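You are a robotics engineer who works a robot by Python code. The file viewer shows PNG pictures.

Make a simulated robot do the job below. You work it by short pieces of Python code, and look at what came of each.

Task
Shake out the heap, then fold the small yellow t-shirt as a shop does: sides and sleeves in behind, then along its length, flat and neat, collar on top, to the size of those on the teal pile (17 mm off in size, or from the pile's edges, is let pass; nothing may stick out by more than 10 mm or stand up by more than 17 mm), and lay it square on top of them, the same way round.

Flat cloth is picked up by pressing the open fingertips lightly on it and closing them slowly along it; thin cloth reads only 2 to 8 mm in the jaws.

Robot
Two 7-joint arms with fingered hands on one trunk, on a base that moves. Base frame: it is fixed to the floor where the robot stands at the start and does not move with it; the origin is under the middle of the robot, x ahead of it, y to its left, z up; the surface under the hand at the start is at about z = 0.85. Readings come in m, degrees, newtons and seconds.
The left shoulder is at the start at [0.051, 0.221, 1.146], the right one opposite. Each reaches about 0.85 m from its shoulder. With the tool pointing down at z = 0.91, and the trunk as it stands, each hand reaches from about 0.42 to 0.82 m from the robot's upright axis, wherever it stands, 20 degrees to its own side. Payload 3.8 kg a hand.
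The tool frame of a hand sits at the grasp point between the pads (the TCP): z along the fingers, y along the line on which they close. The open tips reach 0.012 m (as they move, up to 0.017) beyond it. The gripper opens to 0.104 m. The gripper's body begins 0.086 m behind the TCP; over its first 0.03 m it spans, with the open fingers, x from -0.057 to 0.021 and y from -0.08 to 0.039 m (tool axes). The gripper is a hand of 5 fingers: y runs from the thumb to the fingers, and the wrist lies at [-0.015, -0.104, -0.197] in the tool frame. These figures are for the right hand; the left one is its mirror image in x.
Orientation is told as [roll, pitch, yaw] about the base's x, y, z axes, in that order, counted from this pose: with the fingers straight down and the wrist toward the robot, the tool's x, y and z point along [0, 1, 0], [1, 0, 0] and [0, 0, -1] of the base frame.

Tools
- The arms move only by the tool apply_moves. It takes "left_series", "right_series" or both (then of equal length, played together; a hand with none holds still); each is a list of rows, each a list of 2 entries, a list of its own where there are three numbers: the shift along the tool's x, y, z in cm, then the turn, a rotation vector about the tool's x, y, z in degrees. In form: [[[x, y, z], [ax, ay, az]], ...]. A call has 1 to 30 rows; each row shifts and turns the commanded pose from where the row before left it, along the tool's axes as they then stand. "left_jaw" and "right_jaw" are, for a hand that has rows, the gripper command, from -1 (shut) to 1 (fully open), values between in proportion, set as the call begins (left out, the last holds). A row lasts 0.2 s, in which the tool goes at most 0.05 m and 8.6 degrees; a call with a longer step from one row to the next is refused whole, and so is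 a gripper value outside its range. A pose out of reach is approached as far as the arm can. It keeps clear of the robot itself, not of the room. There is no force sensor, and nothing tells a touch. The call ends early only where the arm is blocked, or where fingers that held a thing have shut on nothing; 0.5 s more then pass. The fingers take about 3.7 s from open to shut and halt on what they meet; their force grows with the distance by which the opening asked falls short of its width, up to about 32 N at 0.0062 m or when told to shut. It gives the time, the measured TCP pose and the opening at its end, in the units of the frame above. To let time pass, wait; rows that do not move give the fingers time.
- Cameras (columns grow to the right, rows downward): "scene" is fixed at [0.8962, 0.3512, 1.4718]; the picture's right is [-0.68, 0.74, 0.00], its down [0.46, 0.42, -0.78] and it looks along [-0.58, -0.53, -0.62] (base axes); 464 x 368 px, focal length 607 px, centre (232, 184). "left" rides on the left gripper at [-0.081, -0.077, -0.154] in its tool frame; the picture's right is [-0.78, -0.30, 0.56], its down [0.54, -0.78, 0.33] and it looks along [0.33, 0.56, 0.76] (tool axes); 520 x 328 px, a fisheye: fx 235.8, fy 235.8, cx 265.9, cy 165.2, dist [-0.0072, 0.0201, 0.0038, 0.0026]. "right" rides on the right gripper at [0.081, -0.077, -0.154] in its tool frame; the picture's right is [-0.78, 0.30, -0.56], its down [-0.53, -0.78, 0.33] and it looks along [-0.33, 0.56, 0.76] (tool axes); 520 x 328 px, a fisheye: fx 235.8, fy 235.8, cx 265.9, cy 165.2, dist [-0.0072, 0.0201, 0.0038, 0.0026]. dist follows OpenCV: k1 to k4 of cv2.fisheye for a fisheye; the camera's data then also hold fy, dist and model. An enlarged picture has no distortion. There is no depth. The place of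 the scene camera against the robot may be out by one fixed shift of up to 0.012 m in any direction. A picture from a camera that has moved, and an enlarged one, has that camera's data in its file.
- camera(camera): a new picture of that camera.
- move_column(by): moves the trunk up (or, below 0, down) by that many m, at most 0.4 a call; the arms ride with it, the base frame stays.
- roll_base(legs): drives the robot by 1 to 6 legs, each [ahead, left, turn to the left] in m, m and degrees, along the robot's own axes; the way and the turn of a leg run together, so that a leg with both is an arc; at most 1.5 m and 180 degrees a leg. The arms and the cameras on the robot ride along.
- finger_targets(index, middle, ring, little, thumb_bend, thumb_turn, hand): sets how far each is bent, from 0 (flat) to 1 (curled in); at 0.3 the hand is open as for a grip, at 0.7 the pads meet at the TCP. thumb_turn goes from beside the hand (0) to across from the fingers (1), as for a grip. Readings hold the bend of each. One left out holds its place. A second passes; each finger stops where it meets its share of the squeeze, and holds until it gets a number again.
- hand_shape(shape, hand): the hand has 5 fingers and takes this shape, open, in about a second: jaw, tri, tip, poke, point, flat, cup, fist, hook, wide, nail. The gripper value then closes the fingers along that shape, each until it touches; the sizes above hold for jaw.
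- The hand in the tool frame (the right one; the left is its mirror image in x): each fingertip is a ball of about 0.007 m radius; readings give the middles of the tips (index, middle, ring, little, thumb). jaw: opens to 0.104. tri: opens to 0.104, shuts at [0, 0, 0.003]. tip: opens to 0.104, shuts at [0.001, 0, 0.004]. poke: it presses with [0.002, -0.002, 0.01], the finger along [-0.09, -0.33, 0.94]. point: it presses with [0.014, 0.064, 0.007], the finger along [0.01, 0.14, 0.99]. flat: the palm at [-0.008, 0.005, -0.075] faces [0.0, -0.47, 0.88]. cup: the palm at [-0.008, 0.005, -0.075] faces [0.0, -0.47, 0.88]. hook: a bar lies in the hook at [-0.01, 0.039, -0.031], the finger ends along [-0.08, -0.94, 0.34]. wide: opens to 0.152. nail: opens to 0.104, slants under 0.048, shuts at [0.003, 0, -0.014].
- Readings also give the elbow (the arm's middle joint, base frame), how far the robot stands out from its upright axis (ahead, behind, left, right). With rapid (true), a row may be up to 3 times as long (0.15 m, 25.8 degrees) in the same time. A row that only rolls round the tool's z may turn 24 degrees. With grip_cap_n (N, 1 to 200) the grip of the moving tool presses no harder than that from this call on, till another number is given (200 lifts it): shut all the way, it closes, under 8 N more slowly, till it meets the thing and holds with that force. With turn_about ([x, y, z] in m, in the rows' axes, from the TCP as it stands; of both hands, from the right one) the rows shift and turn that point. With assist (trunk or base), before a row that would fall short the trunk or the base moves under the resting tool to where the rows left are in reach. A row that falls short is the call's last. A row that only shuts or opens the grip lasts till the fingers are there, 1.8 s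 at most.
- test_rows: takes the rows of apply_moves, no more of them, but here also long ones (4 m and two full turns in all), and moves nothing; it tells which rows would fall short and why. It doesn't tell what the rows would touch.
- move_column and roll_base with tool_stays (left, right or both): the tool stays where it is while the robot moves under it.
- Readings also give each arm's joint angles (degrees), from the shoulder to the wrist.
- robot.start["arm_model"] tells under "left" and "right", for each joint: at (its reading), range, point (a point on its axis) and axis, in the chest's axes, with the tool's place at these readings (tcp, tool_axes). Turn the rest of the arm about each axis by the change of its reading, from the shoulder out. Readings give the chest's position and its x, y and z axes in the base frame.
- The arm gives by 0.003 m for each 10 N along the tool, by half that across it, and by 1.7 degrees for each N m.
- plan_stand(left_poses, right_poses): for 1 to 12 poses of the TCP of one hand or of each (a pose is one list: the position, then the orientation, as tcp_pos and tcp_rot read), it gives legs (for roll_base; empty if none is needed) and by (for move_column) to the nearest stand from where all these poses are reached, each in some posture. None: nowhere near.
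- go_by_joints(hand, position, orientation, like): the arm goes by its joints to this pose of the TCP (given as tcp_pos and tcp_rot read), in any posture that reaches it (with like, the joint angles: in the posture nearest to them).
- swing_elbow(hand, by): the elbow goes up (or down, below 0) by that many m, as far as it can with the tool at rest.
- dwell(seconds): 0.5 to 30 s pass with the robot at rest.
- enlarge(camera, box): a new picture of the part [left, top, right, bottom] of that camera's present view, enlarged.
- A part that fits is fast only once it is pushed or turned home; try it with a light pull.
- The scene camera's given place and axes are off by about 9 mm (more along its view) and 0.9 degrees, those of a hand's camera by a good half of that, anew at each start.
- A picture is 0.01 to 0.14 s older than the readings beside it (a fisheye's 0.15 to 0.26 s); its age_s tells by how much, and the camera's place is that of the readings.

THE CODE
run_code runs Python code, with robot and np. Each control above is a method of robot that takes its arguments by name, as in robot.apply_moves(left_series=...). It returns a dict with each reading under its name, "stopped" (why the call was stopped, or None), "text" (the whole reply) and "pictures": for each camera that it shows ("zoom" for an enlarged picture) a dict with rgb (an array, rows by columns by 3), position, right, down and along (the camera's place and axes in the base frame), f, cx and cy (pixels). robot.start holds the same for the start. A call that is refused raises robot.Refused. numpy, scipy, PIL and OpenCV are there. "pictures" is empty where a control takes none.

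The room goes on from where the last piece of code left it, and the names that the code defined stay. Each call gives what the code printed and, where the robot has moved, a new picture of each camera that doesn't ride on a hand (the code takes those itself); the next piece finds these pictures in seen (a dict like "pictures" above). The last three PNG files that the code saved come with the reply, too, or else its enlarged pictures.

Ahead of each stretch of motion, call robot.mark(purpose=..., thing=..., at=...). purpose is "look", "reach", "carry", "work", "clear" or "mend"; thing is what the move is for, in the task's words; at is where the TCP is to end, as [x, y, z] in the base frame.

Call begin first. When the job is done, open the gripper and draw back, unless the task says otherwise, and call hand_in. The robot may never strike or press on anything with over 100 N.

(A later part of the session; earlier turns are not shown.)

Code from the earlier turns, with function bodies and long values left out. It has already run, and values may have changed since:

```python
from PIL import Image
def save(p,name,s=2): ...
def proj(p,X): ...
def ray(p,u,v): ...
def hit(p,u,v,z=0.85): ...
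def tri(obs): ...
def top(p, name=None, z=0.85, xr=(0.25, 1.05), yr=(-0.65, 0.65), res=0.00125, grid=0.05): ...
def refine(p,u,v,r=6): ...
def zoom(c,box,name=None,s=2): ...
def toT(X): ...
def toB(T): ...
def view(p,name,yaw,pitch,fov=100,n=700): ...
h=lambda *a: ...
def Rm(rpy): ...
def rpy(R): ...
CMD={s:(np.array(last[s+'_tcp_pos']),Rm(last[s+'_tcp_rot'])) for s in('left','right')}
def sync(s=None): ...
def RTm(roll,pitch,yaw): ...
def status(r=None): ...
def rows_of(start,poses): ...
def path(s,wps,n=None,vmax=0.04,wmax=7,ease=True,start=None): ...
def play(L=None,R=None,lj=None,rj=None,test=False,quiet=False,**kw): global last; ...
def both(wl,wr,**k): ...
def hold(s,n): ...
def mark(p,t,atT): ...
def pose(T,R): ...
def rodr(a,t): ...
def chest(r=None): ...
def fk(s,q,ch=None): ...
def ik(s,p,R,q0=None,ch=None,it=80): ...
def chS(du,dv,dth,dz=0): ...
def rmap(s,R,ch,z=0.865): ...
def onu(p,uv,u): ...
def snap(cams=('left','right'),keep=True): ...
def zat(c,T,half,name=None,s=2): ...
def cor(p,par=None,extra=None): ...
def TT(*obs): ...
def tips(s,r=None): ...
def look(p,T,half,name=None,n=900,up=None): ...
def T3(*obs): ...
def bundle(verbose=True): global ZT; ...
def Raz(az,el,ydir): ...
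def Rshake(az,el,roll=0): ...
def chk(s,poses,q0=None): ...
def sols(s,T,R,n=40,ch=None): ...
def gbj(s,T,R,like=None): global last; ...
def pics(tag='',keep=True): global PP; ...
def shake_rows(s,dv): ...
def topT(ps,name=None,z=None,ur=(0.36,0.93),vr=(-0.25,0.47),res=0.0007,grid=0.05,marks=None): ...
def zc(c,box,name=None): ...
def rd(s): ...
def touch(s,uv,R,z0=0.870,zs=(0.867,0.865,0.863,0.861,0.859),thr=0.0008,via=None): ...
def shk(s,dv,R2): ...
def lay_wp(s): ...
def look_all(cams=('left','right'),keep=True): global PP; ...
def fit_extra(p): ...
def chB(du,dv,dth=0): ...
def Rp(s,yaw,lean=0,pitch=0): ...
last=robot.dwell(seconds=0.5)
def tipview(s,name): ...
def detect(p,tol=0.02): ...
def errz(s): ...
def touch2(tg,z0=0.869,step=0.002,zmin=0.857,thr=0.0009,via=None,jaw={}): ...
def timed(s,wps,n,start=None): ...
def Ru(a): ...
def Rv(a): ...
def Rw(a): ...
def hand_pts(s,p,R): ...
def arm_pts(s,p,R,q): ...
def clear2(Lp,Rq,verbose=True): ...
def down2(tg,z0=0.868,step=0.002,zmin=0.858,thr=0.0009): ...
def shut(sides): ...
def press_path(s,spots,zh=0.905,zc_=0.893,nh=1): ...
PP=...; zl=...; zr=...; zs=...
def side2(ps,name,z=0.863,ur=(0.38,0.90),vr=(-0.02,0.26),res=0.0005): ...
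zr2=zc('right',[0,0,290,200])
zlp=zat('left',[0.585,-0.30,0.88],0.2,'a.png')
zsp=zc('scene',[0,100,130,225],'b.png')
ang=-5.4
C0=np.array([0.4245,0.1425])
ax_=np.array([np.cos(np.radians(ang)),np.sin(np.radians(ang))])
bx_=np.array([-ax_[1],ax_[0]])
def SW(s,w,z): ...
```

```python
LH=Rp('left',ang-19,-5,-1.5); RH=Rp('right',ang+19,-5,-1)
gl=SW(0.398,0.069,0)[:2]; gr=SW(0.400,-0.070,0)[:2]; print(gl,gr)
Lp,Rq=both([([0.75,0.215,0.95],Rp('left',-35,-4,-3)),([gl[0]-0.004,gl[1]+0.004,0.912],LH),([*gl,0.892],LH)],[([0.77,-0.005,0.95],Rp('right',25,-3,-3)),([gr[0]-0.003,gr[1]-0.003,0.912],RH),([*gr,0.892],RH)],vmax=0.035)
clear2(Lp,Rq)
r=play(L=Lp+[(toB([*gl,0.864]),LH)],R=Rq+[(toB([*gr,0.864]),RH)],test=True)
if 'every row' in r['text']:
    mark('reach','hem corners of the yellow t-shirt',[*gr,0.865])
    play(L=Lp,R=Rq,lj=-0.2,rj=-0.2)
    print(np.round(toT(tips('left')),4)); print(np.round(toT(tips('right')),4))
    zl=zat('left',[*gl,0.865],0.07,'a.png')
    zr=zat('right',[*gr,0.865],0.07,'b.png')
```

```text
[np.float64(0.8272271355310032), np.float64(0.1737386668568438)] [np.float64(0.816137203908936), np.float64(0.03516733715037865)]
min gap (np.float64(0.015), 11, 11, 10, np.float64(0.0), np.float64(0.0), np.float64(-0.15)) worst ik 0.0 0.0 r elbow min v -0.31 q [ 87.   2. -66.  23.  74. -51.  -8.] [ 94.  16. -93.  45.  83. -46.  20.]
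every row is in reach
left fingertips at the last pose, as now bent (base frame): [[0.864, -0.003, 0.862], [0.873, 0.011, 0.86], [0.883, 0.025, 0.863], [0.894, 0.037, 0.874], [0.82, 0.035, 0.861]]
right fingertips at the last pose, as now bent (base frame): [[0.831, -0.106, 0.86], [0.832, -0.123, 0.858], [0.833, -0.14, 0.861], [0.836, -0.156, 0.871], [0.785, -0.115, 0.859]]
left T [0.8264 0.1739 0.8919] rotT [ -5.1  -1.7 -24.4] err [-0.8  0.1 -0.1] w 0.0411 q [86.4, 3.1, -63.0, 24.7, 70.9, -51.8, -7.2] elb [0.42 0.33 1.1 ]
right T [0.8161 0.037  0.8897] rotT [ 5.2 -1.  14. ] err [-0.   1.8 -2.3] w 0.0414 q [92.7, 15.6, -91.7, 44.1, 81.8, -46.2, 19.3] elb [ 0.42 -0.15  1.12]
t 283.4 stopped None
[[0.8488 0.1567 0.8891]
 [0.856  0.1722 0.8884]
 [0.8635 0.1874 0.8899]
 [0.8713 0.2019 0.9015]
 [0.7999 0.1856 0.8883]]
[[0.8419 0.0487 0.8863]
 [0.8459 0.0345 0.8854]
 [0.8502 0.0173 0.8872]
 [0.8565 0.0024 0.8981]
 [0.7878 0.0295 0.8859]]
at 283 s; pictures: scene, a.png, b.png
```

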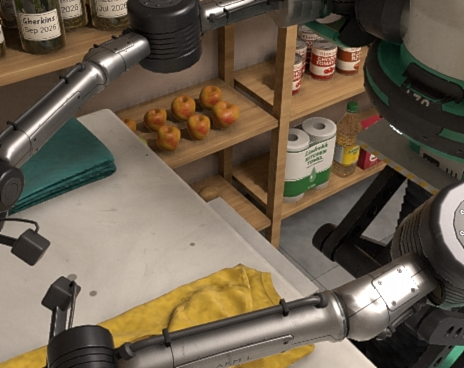

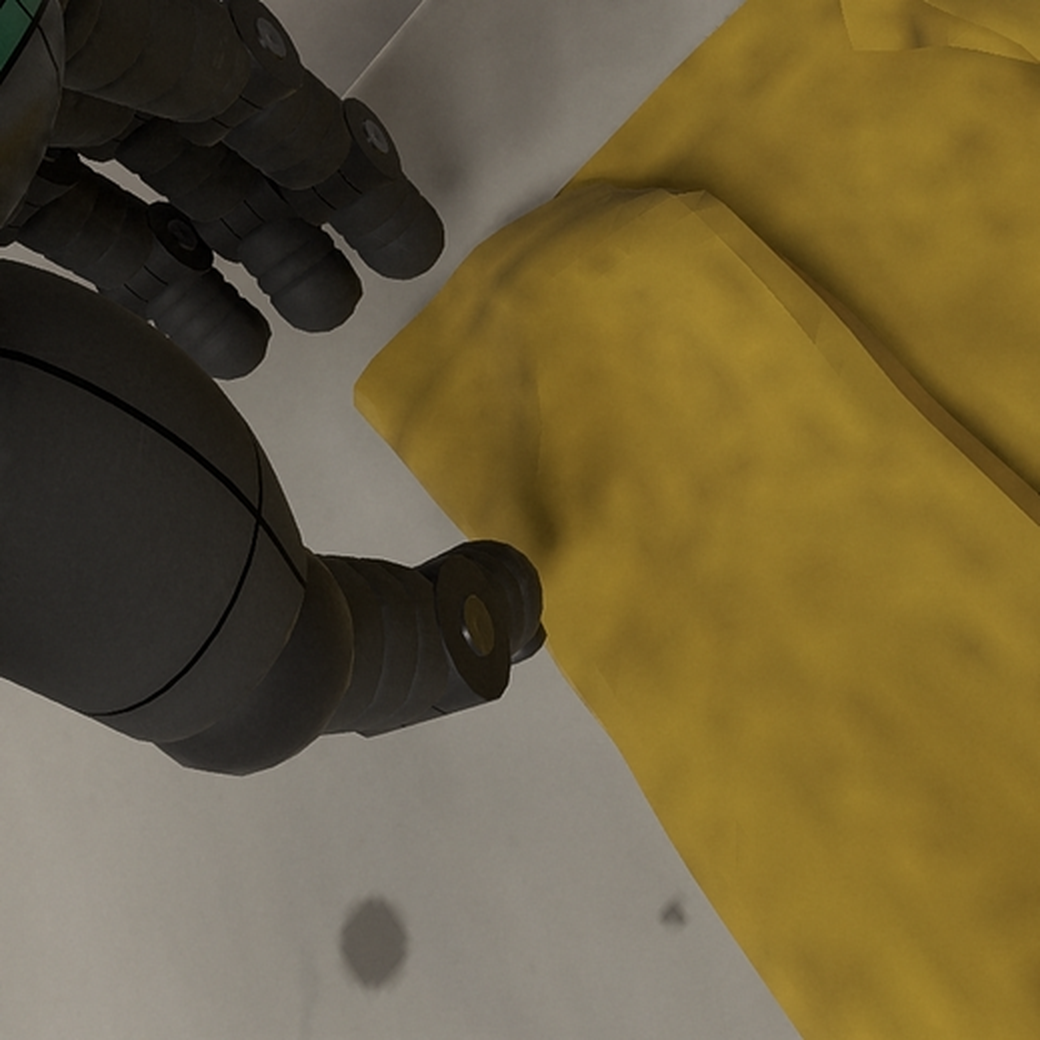

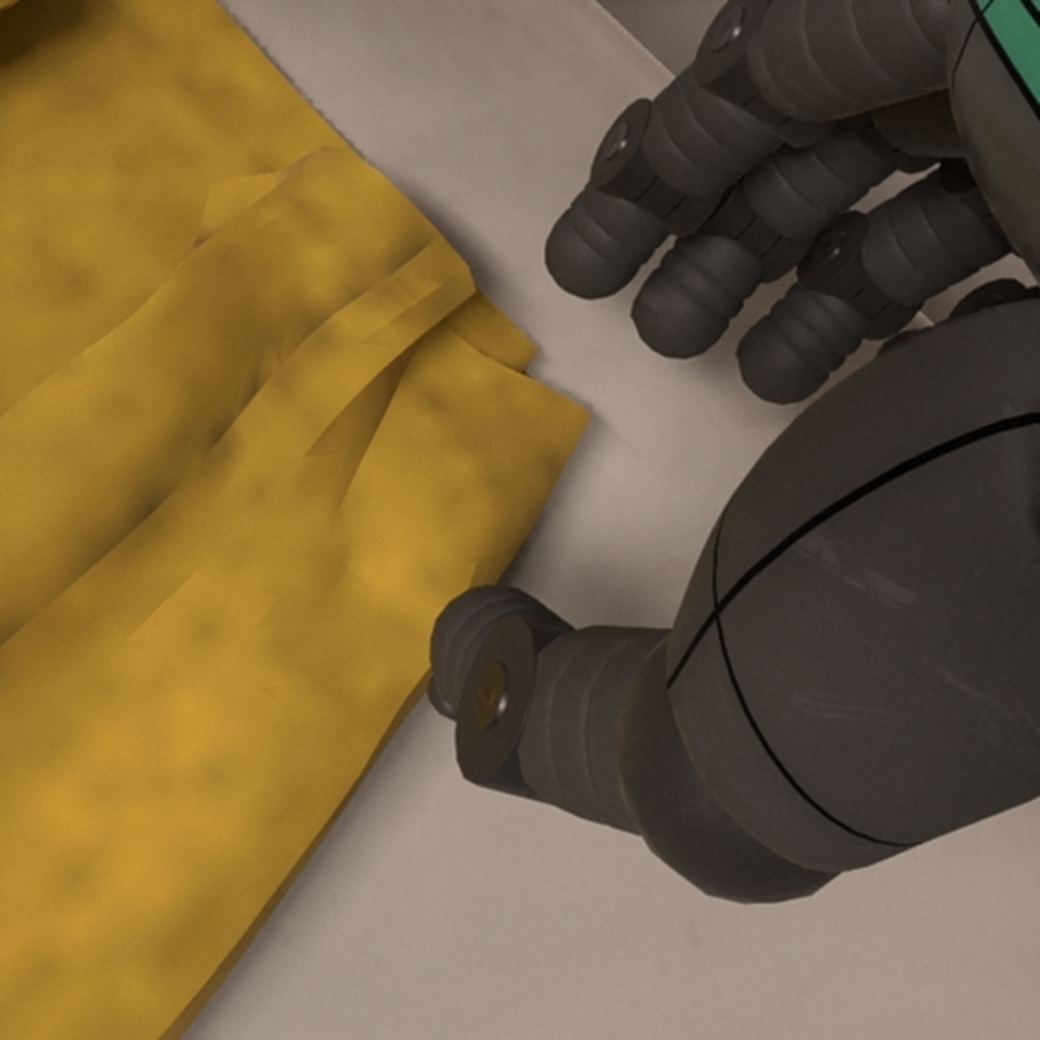

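```python
def mk_tips(s):
    return [[(t[0]-0.004,t[1]),(t[0]+0.004,t[1]),(t[0],t[1]),(t[0],t[1]-0.004),(t[0],t[1]+0.004)] for t in toT(tips(s))]
zl_=zat('left',[0.80,0.11,0.865],0.12); zr_=zat('right',[0.80,0.10,0.865],0.12)
ims=[]
for p in ([zl,zl_],[zr,zr_]):
    topT(p,'_t.png',z=0.861,ur=(0.72,0.90),vr=(-0.01,0.23),res=0.0003,grid=0.01,marks=mk_tips('left')+mk_tips('right')); ims.append(np.array(Image.open('_t.png')))
import os; os.remove('_t.png')
Image.fromarray(np.vstack(ims)).save('a.png')
Image.fromarray(np.hstack([zl_['rgb'],zr_['rgb']])).resize((1560,780)).save('b.png')
```

```text
at 283 s; pictures: a.png, b.png
```

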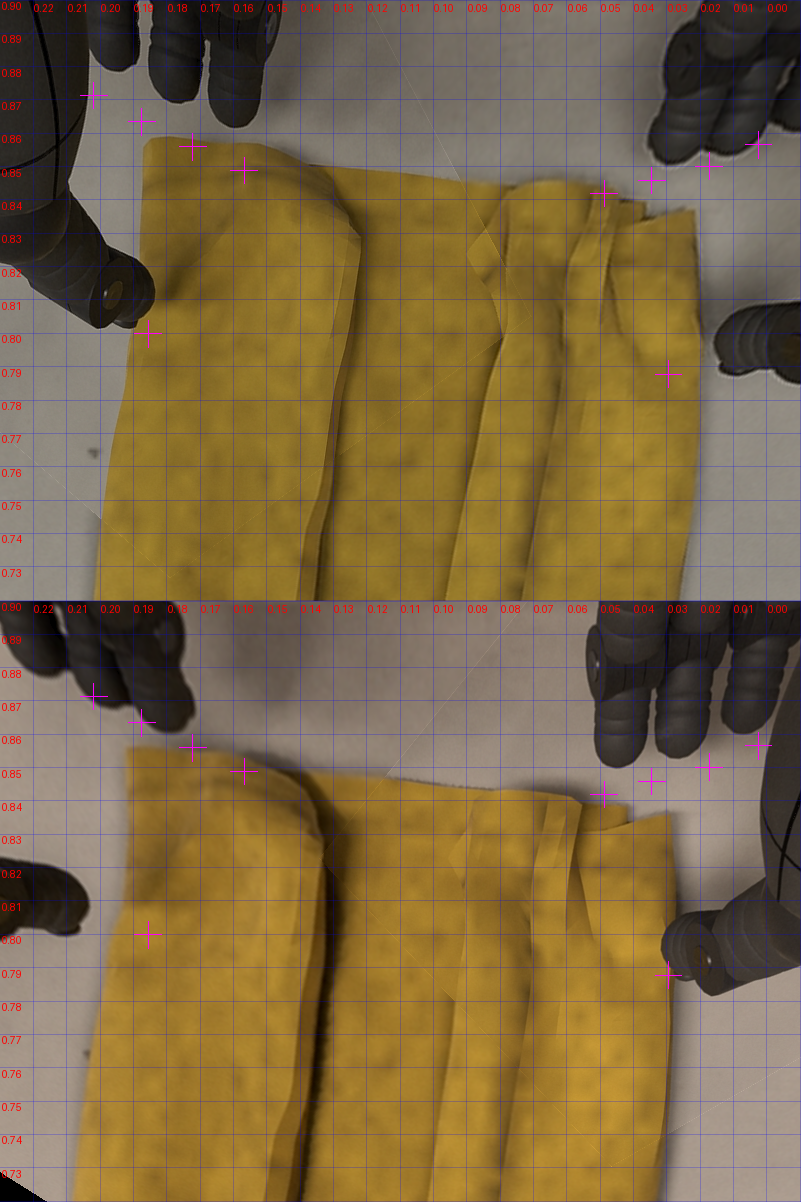

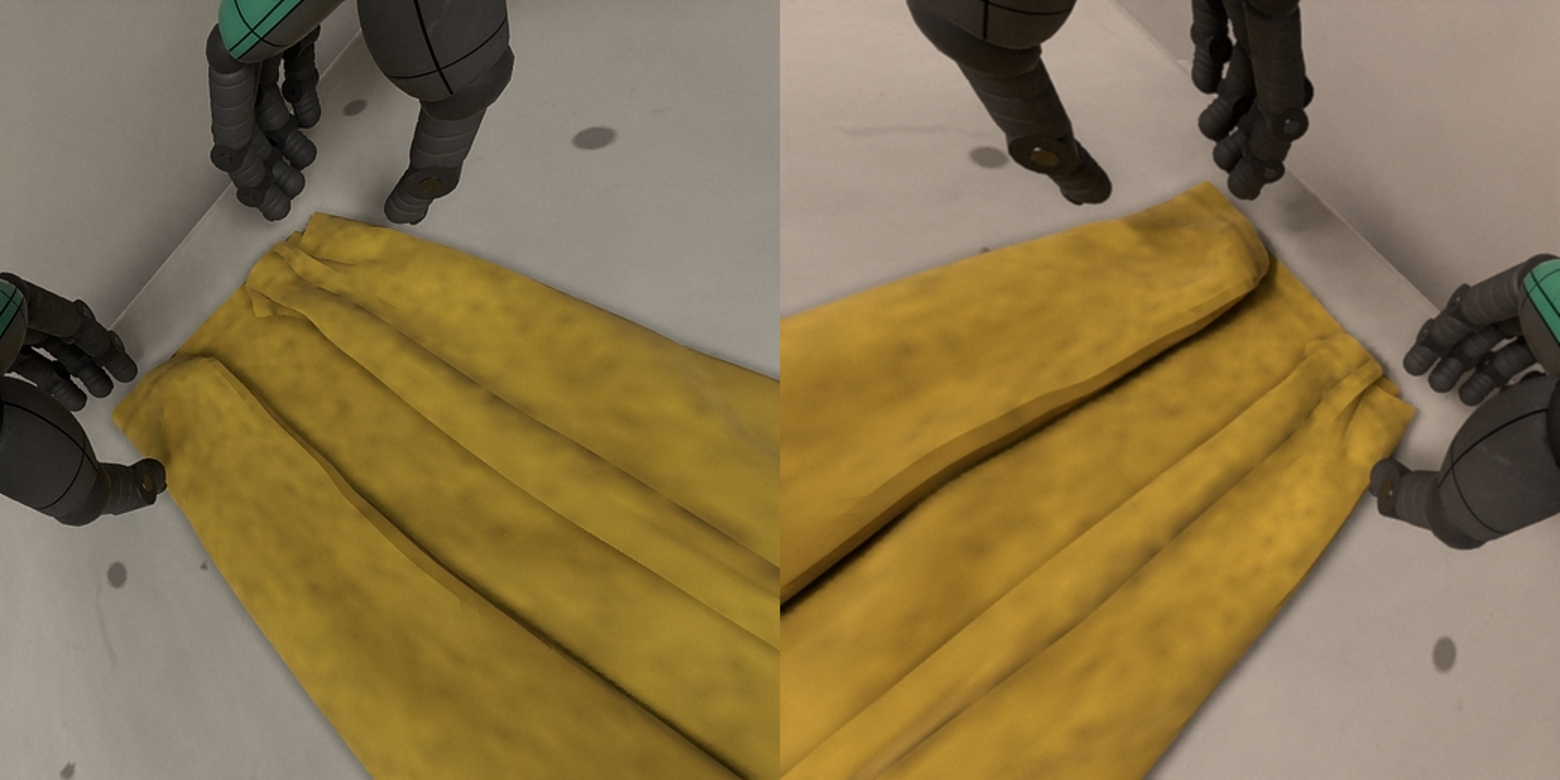

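```python
print(last['left_bend'])
LH=Rp('left',ang-18,-7,-0.5); RH=Rp('right',ang+18,-7,0.5)
gl=[0.833,0.175]; gr=[0.832,0.045]
Lp,Rq=both([([*gl,0.882],LH),([*gl,0.862],LH)],[([*gr,0.882],RH),([*gr,0.862],RH)],vmax=0.012)
clear2(Lp,Rq); r=play(L=Lp,R=Rq,test=True)
if 'every row' in r['text']:
    last=robot.finger_targets(hand='left',index=0.475,middle=0.475,ring=0.475,little=0.475,thumb_bend=0.67)
    print(rd('left'),last['left_bend'])
```

```text
[0.53, 0.54, 0.54, 0.54, 0.55, 1.0]
min gap (np.float64(0.013), 11, 11, 1, np.float64(0.005), np.float64(0.0), np.float64(-0.11)) worst ik 0.008 0.0 r elbow min v -0.14 q [ 88.  -5. -63.   7.  79. -47. -18.] [ 89.   1. -87.  18.  89. -46.   4.]
left hand would fall short: row 2, 4 (row 2: the arm is stretched; short by 0.005 m and 1.0 degrees; the last pose is in reach with the trunk moved by -0.15 m; with assist the robot looks for a place from which the rows are in reach)
left fingertips at the last pose, as now bent (base frame): [[0.87, -0.002, 0.86], [0.879, 0.012, 0.857], [0.889, 0.026, 0.859], [0.9, 0.039, 0.869], [0.826, 0.035, 0.859]]
right fingertips at the last pose, as now bent (base frame): [[0.854, -0.099, 0.857], [0.854, -0.116, 0.855], [0.855, -0.134, 0.857], [0.857, -0.149, 0.867], [0.797, -0.108, 0.858]]
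at 283 s; pictures: scene
```

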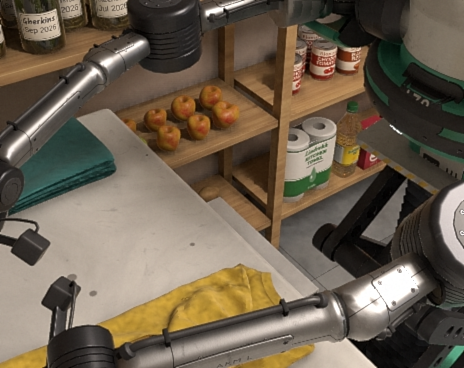

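```python
for u_,pt in [(0.829,-1.5),(0.828,-1.5),(0.827,-1.5),(0.829,-2.5)]:
    LH=Rp('left',ang-17,-7,pt); gl=[u_,0.177]
    Lp,Rq=both([([*gl,0.882],LH),([*gl,0.861],LH)],[([*gr,0.882],RH),([*gr,0.861],RH)],vmax=0.012)
    print(u_,pt); clear2(Lp,Rq); r=robot.test_rows(left_series=rows_of(CMD['left'],Lp),right_series=rows_of(CMD['right'],Rq)); print(r['text'].split('\n')[0])
```

```text
0.829 -1.5
min gap (np.float64(0.015), 11, 11, 0, np.float64(0.0), np.float64(0.0), np.float64(-0.14)) worst ik 0.001 0.0 r elbow min v -0.14 q [ 86.  -3. -60.  11.  74. -47. -14.] [ 89.   1. -86.  17.  89. -46.   4.]
every row is in reach
0.828 -1.5
min gap (np.float64(0.015), 11, 11, 0, np.float64(0.0), np.float64(0.0), np.float64(-0.14)) worst ik 0.001 0.0 r elbow min v -0.14 q [ 87.  -3. -60.  11.  74. -48. -14.] [ 89.   1. -86.  17.  89. -46.   4.]
every row is in reach
0.827 -1.5
min gap (np.float64(0.015), 11, 11, 0, np.float64(0.0), np.float64(0.0), np.float64(-0.14)) worst ik 0.0 0.0 r elbow min v -0.14 q [ 86.  -1. -61.  15.  73. -48. -12.] [ 89.   1. -86.  17.  89. -46.   4.]
every row is in reach
0.829 -2.5
min gap (np.float64(0.015), 11, 11, 0, np.float64(0.0), np.float64(0.0), np.float64(-0.14)) worst ik 0.0 0.0 r elbow min v -0.14 q [ 85.   1. -61.  18.  73. -47. -10.] [ 89.   1. -86.  17.  89. -46.   4.]
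every row is in reach
at 283 s; pictures: scene
```

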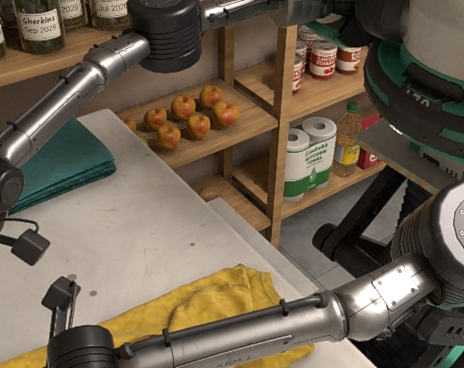

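```python
LH=Rp('left',ang-17,-7,-1.5); gl=[0.828,0.177]; gr=[0.830,0.045]
last=robot.finger_targets(hand='left',index=0.435,middle=0.435,ring=0.435,little=0.435,thumb_bend=0.70)
print(rd('left'),last['left_bend'])
Lp,Rq=both([([*gl,0.88],LH)],[([*gr,0.88],RH)],vmax=0.012)
play(L=Lp,R=Rq,quiet=True)
zz=down2({'left':(gl,LH),'right':(gr,RH)},z0=0.869,zmin=0.86,thr=0.0012); print(zz)
print(np.round(toT(tips('left')),4)); print(np.round(toT(tips('right')),4))
zl=zat('left',[*gl,0.86],0.06,'a.png')
zr=zat('right',[*gr,0.86],0.06,'b.png')
zl_=zat('left',[*gr,0.865],0.05); zr_=zat('right',[0.84,0.175,0.865],0.05)
Image.fromarray(np.hstack([zl_['rgb'],zr_['rgb']])).resize((1560,780)).save('c.png')
```

```text
z 0.8920 err [-0.7  0.4  0.4] rot [-0.2  0.   0. ] tipsz [ 4.5  3.1 -0.7  3.2] tipsy [41.6 43.  42.7 -8.1] [0.43, 0.43, 0.43, 0.45, 0.73, 1.0]
left z 0.8690 err [-0.5  0.3  0.8] rot [-0.2 -0.   0.2] tipsz [ 4.5  3.1 -0.7  3.2] tipsy [41.6 43.  42.7 -8.1]
right z 0.8690 err [-0.3  2.4 -1.8] rot [ 0.4  0.3 -0.1] tipsz [4.3 3.9 0.5 3.2] tipsy [ 27.8  28.2  28.2 -29.4]
left z 0.8670 err [-0.8 -0.4  0.9] rot [-0.2  0.1  0.2] tipsz [ 4.5  3.1 -0.7  3.2] tipsy [41.6 43.  42.7 -8.1]
right z 0.8670 err [-0.2  2.2 -1.3] rot [ 0.3  0.2 -0.2] tipsz [4.3 3.9 0.5 3.2] tipsy [ 27.8  28.2  28.2 -29.4]
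left z 0.8650 err [-1.  -0.2  1.9] rot [-0.3  0.1  0.2] tipsz [ 4.5  3.1 -0.7  3. ] tipsy [41.6 43.  42.7 -6.7]
right z 0.8650 err [-1.   1.3 -0.3] rot [ 0.3  0.2 -0.2] tipsz [4.3 3.9 0.5 3.2] tipsy [ 27.8  28.2  28.2 -29.4]
{'left': 0.865, 'right': 0.865}
[[0.863  0.1549 0.8644]
 [0.8707 0.1697 0.8639]
 [0.8773 0.1864 0.8655]
 [0.8856 0.2012 0.8763]
 [0.8197 0.1766 0.864 ]]
[[0.8549 0.0576 0.8606]
 [0.8585 0.0433 0.8592]
 [0.8625 0.026  0.8604]
 [0.869  0.0107 0.8707]
 [0.8004 0.0395 0.8618]]
at 288 s; pictures: scene, a.png, b.png, c.png
```

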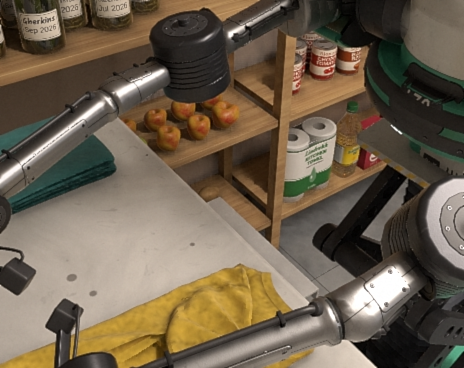

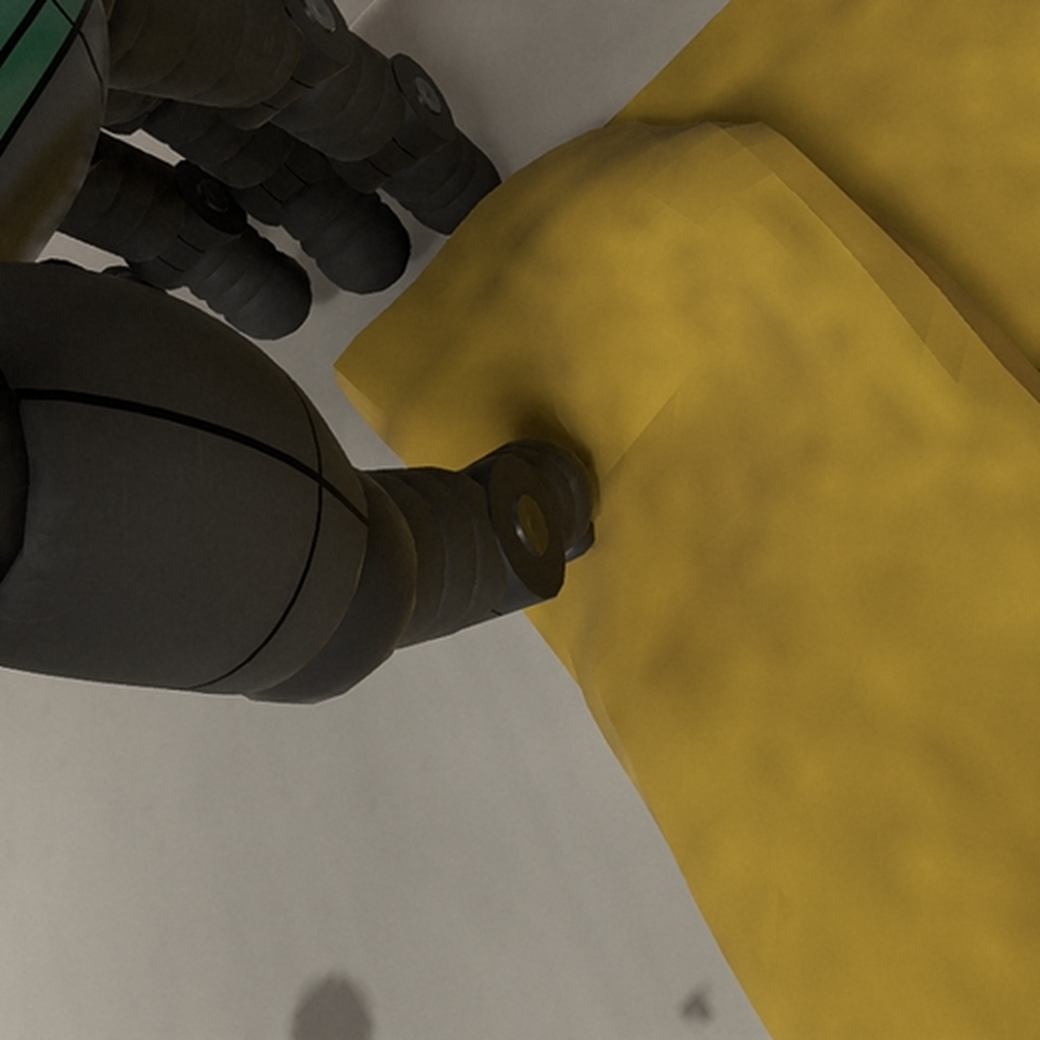

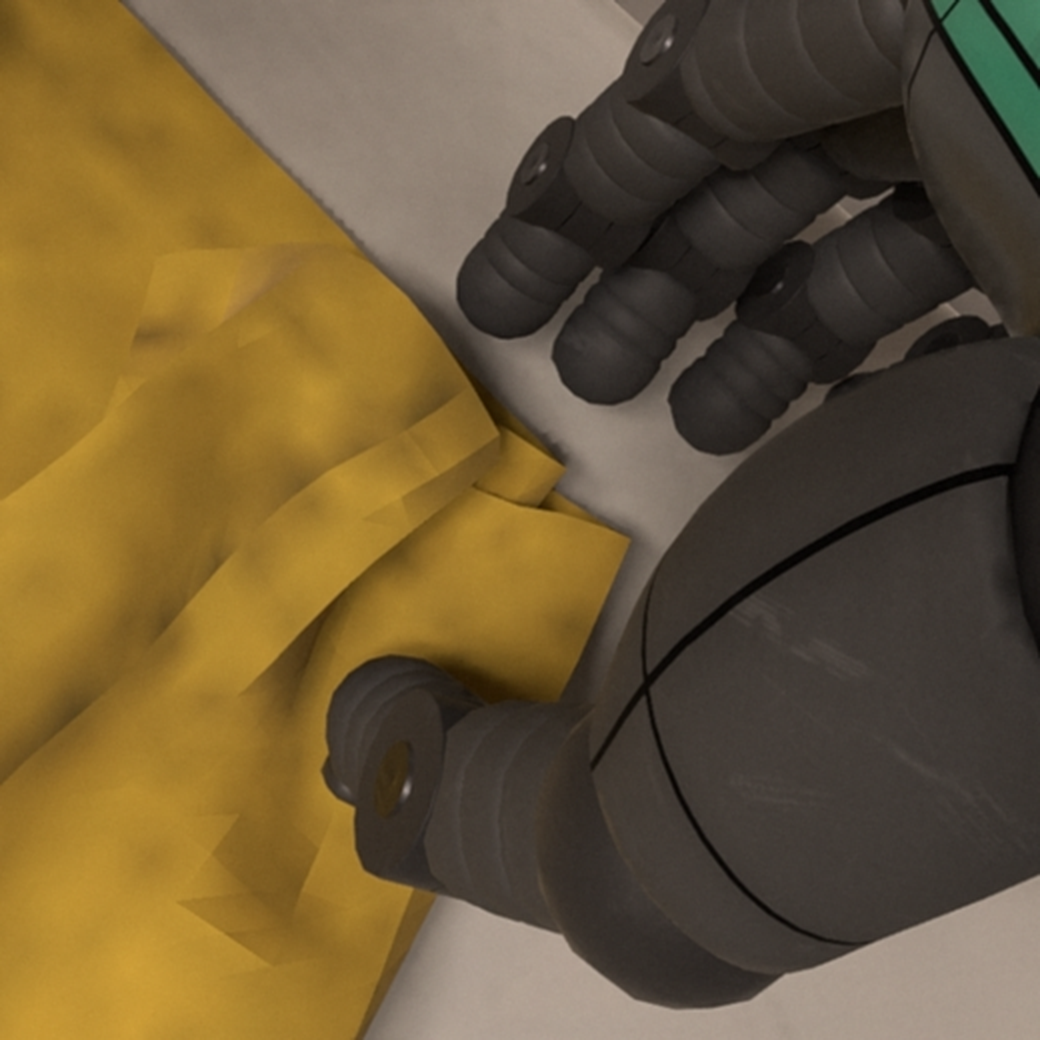

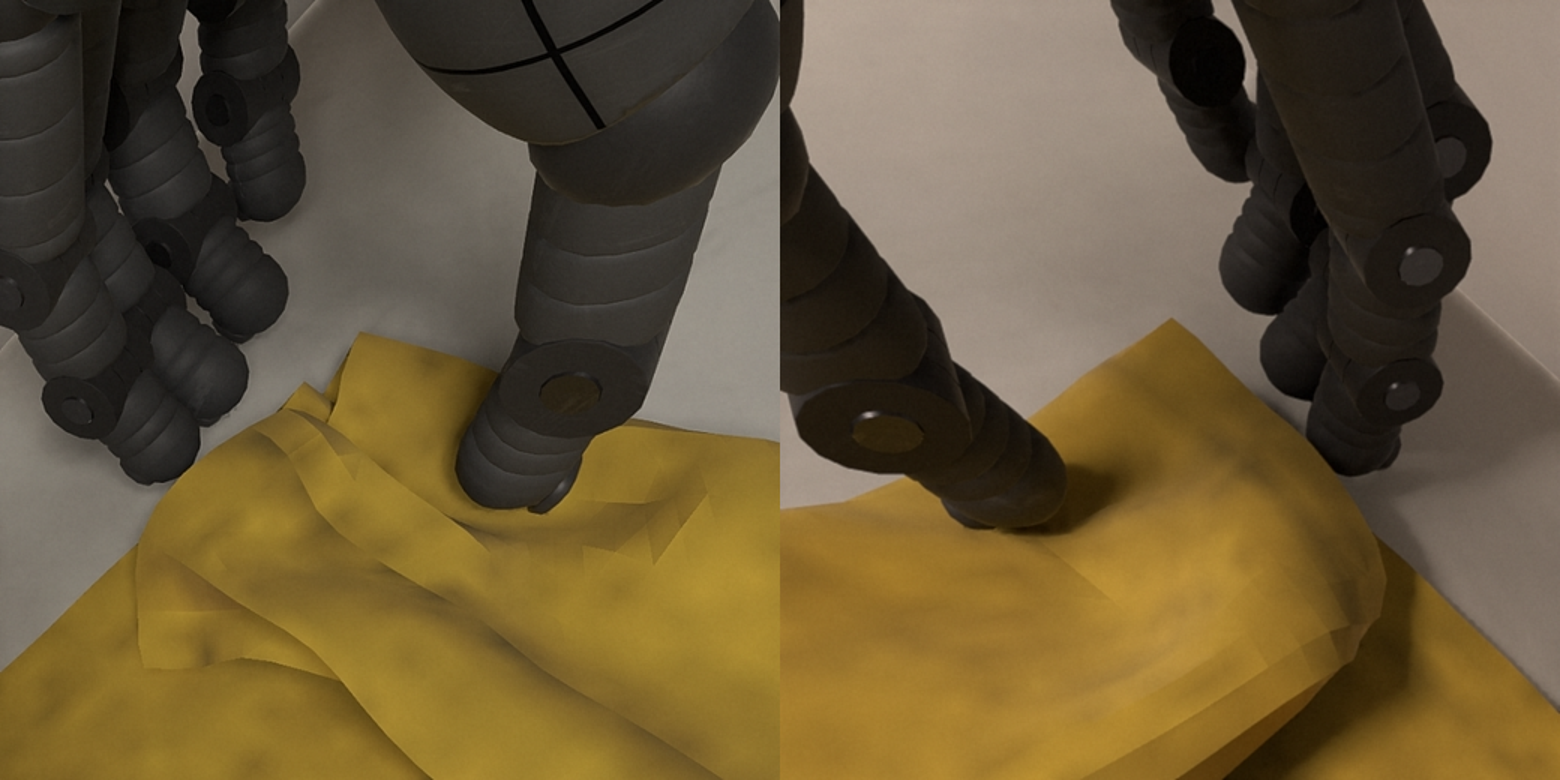

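```python
yR=np.array([np.cos(np.radians(ang+18)),np.sin(np.radians(ang+18))])
play(L=[(toB([*gl,0.864]),LH)],R=[(toB([*gr,0.864]),RH)],quiet=True)
Rq=[(toB([*(np.array(gr)-yR*0.018*(i+1)/7),0.864]),RH) for i in range(7)]
play(L=hold('left',13),R=Rq,lj=-1,rj=-1,quiet=True)
print(rd('left')); print(rd('right'))
if max(np.linalg.norm(tips(s)[0]-tips(s)[4]) for s in ('left','right'))>0.024: shut(['left','right'])
print(last['left_grip_width'],last['right_grip_width'])
gr2=list(np.array(gr)-yR*0.018)
zl=zat('left',[*gl,0.865],0.05,'a.png')
zr=zat('right',[*gr2,0.865],0.05,'b.png')
zl_=zat('left',[*gr2,0.865],0.05); zr_=zat('right',[*gl,0.865],0.05)
Image.fromarray(np.hstack([zl_['rgb'],zr_['rgb']])).resize((1560,780)).save('c.png')
```

```text
z 0.8640 err [-1.4 -0.8  3.3] rot [-0.4  0.1  0.2] tipsz [5.3 5.5 0.9 4.2] tipsy [12.1  9.5  0.9 -2.7]
z 0.8640 err [-1.2  2.2  0.9] rot [ 0.3  0.3 -0.1] tipsz [ 4.9  3.  -0.2  3.2] tipsy [ 5.1 -0.4 -0.6 -7.9]
0.0 0.0
at 292 s; pictures: scene, a.png, b.png, c.png
```

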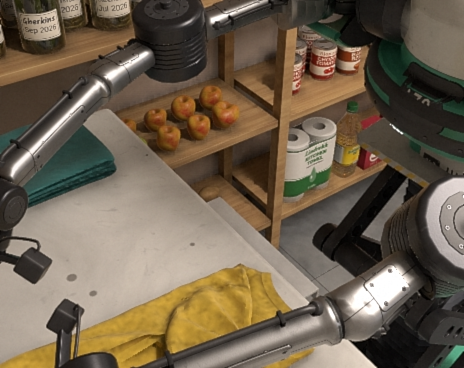

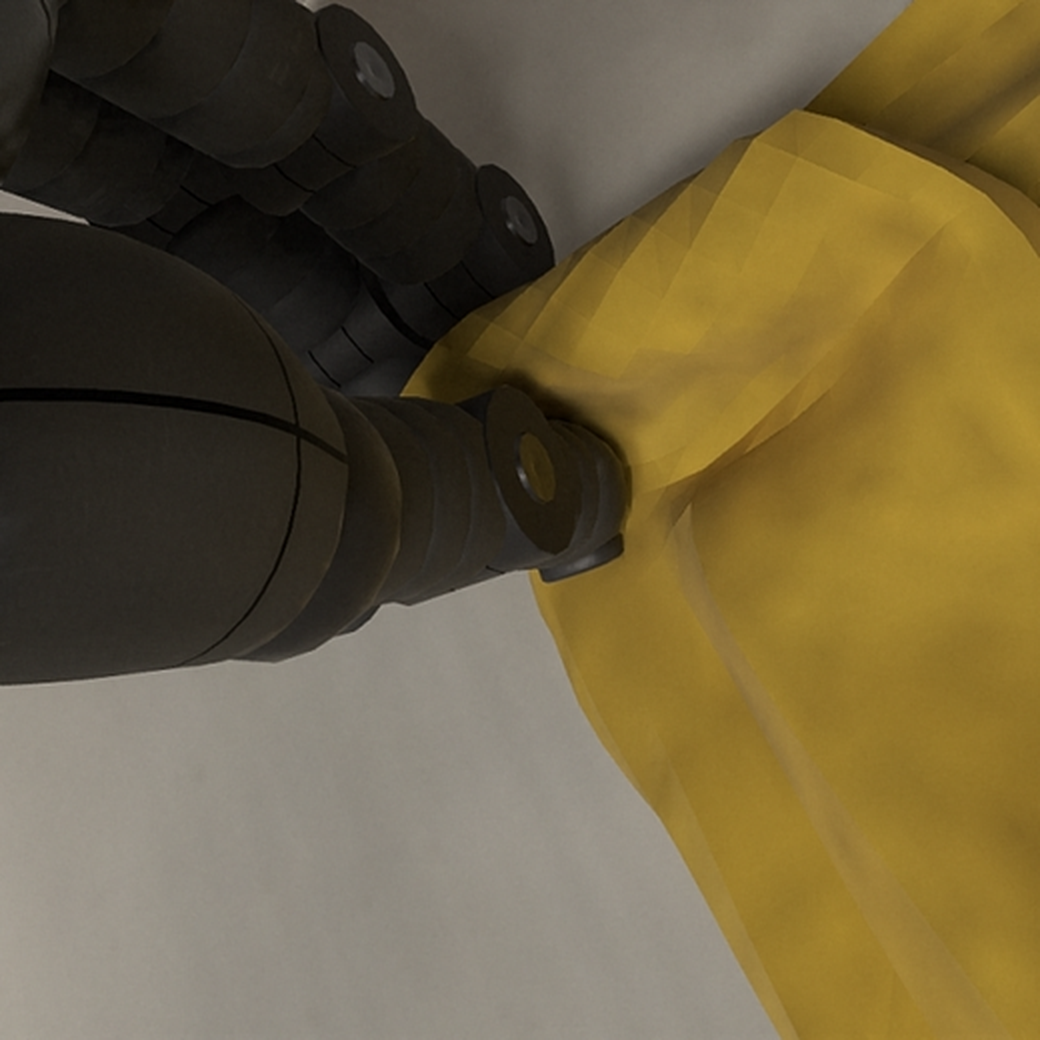

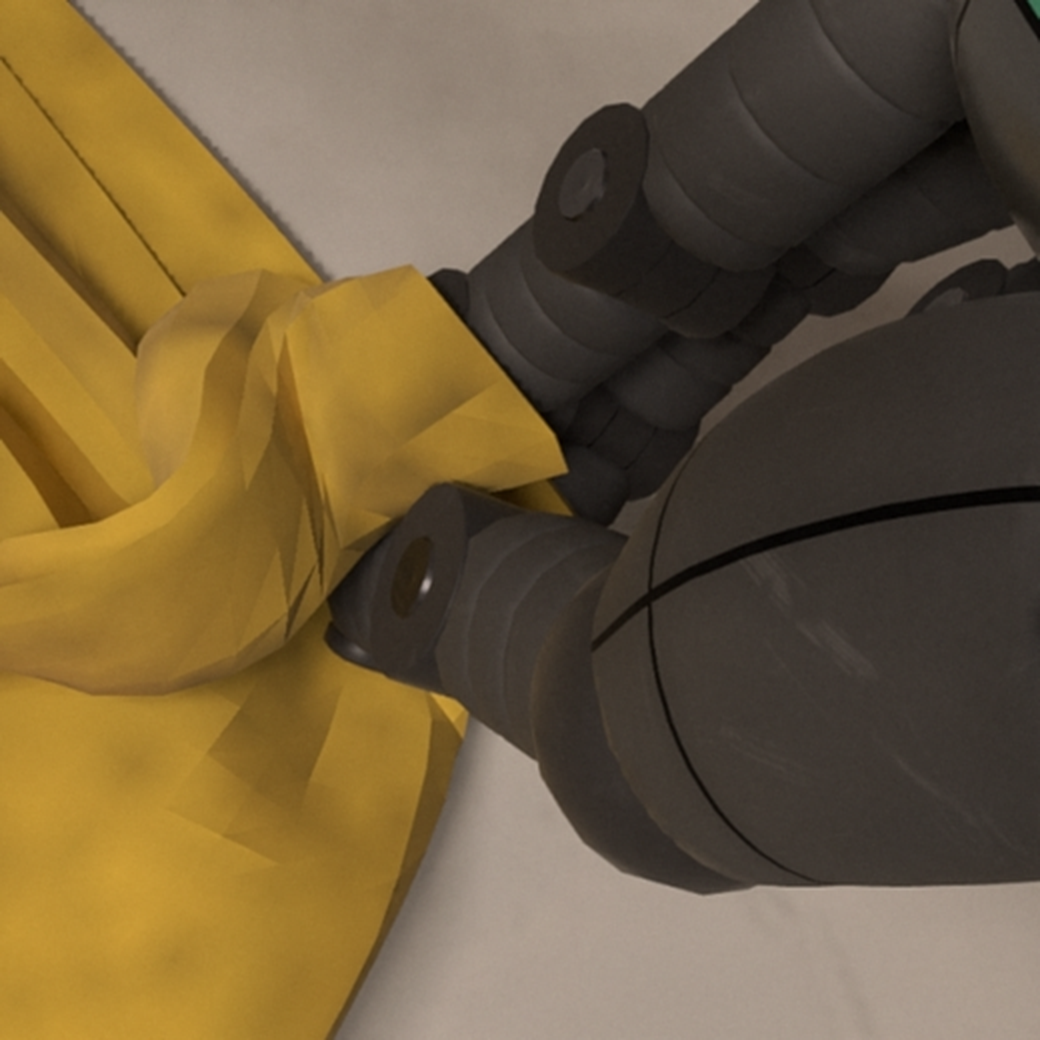

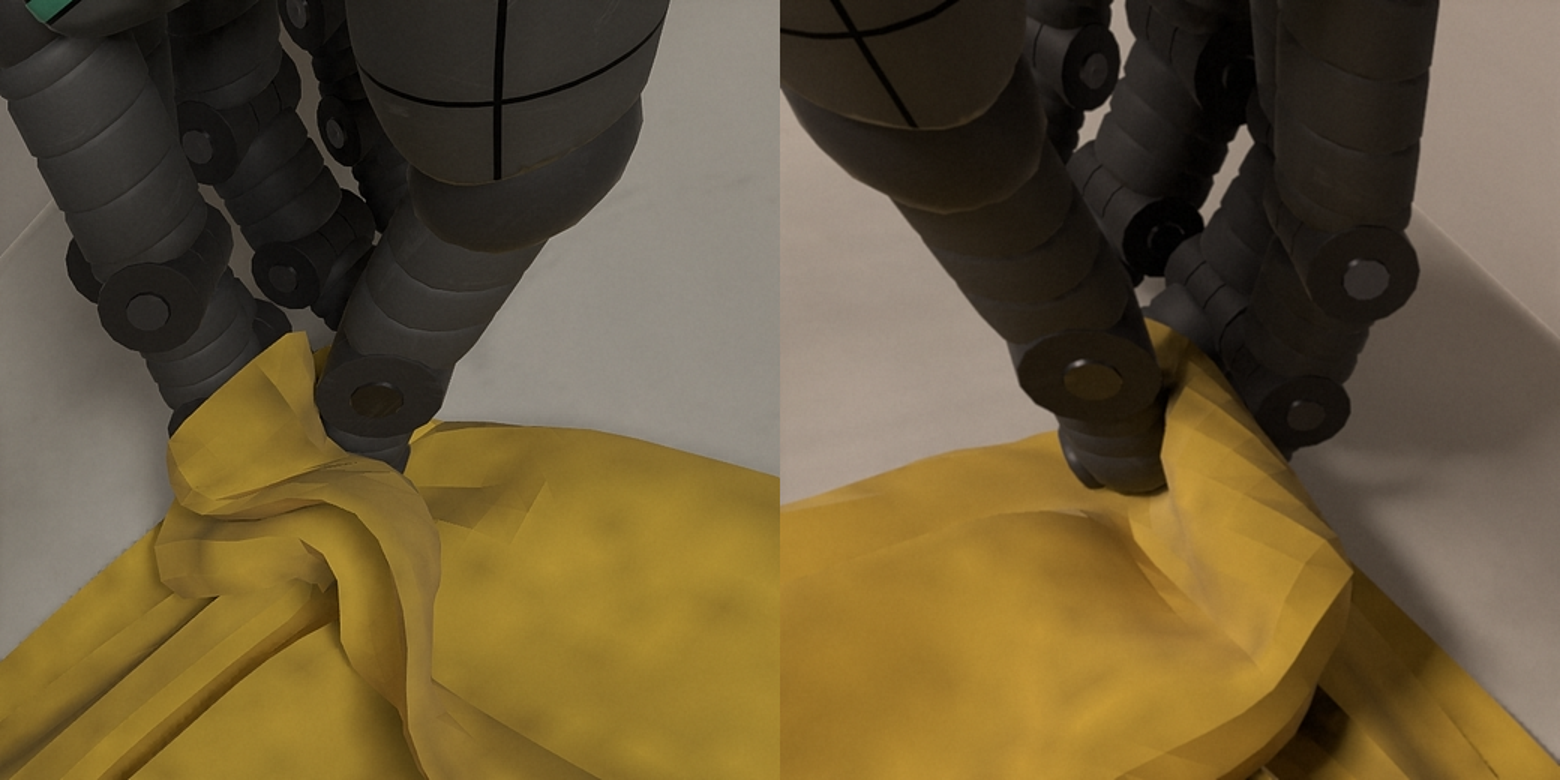

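```python
wL,wR=0.0723,-0.0655
def dual(steps,toe=18,lean=-7):
    wl=[];wr=[]
    for s_,z_,pt,dw in steps:
        wl.append((SW(s_+0.001,wL+dw,z_),Rp('left',ang-toe,lean,pt))); wr.append((SW(s_-0.001,wR-dw,z_),Rp('right',ang+toe,lean,pt)))
    return wl,wr
wl,wr=dual([(0.392,0.885,-1,0),(0.365,0.935,0,0.001),(0.32,0.98,0,0.002)])
Lp,Rq=both(wl,wr,vmax=0.025)
clear2(Lp,Rq)
mark('work','hem of the yellow t-shirt (fold it up to the shoulders)',SW(0.056,wR,0.887))
play(L=Lp,R=Rq)
zl=zat('left',[0.72,0.11,0.92],0.12,'a.png')
zr=zat('right',[0.72,0.11,0.92],0.12,'b.png')
zs=zc('scene',[0,200,350,368],'c.png')
```

```text
min gap (np.float64(0.019), 11, 11, 0, np.float64(0.0), np.float64(0.0), np.float64(-0.15)) worst ik 0.0 0.0 r elbow min v -0.23 q [ 85.  25. -63.  68.  67. -68.  17.] [105.  32. -96.  78.  79. -55.  41.]
left T [0.7499 0.1856 0.9806] rotT [ -7.2  -0.4 -23.5] err [-1.2 -0.7  0.6] w 0.0 q [86.8, 26.0, -65.8, 69.4, 69.0, -66.2, 18.5] elb [0.4  0.45 1.1 ]
right T [0.7354 0.0465 0.9785] rotT [ 7.  -0.1 12.6] err [-0.3  1.2 -1.5] w 0.0 q [105.3, 31.9, -96.1, 78.4, 78.5, -55.1, 41.6] elb [ 0.39 -0.23  1.18]
t 294.0 stopped None
at 294 s; pictures: scene, a.png, b.png, c.png
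```

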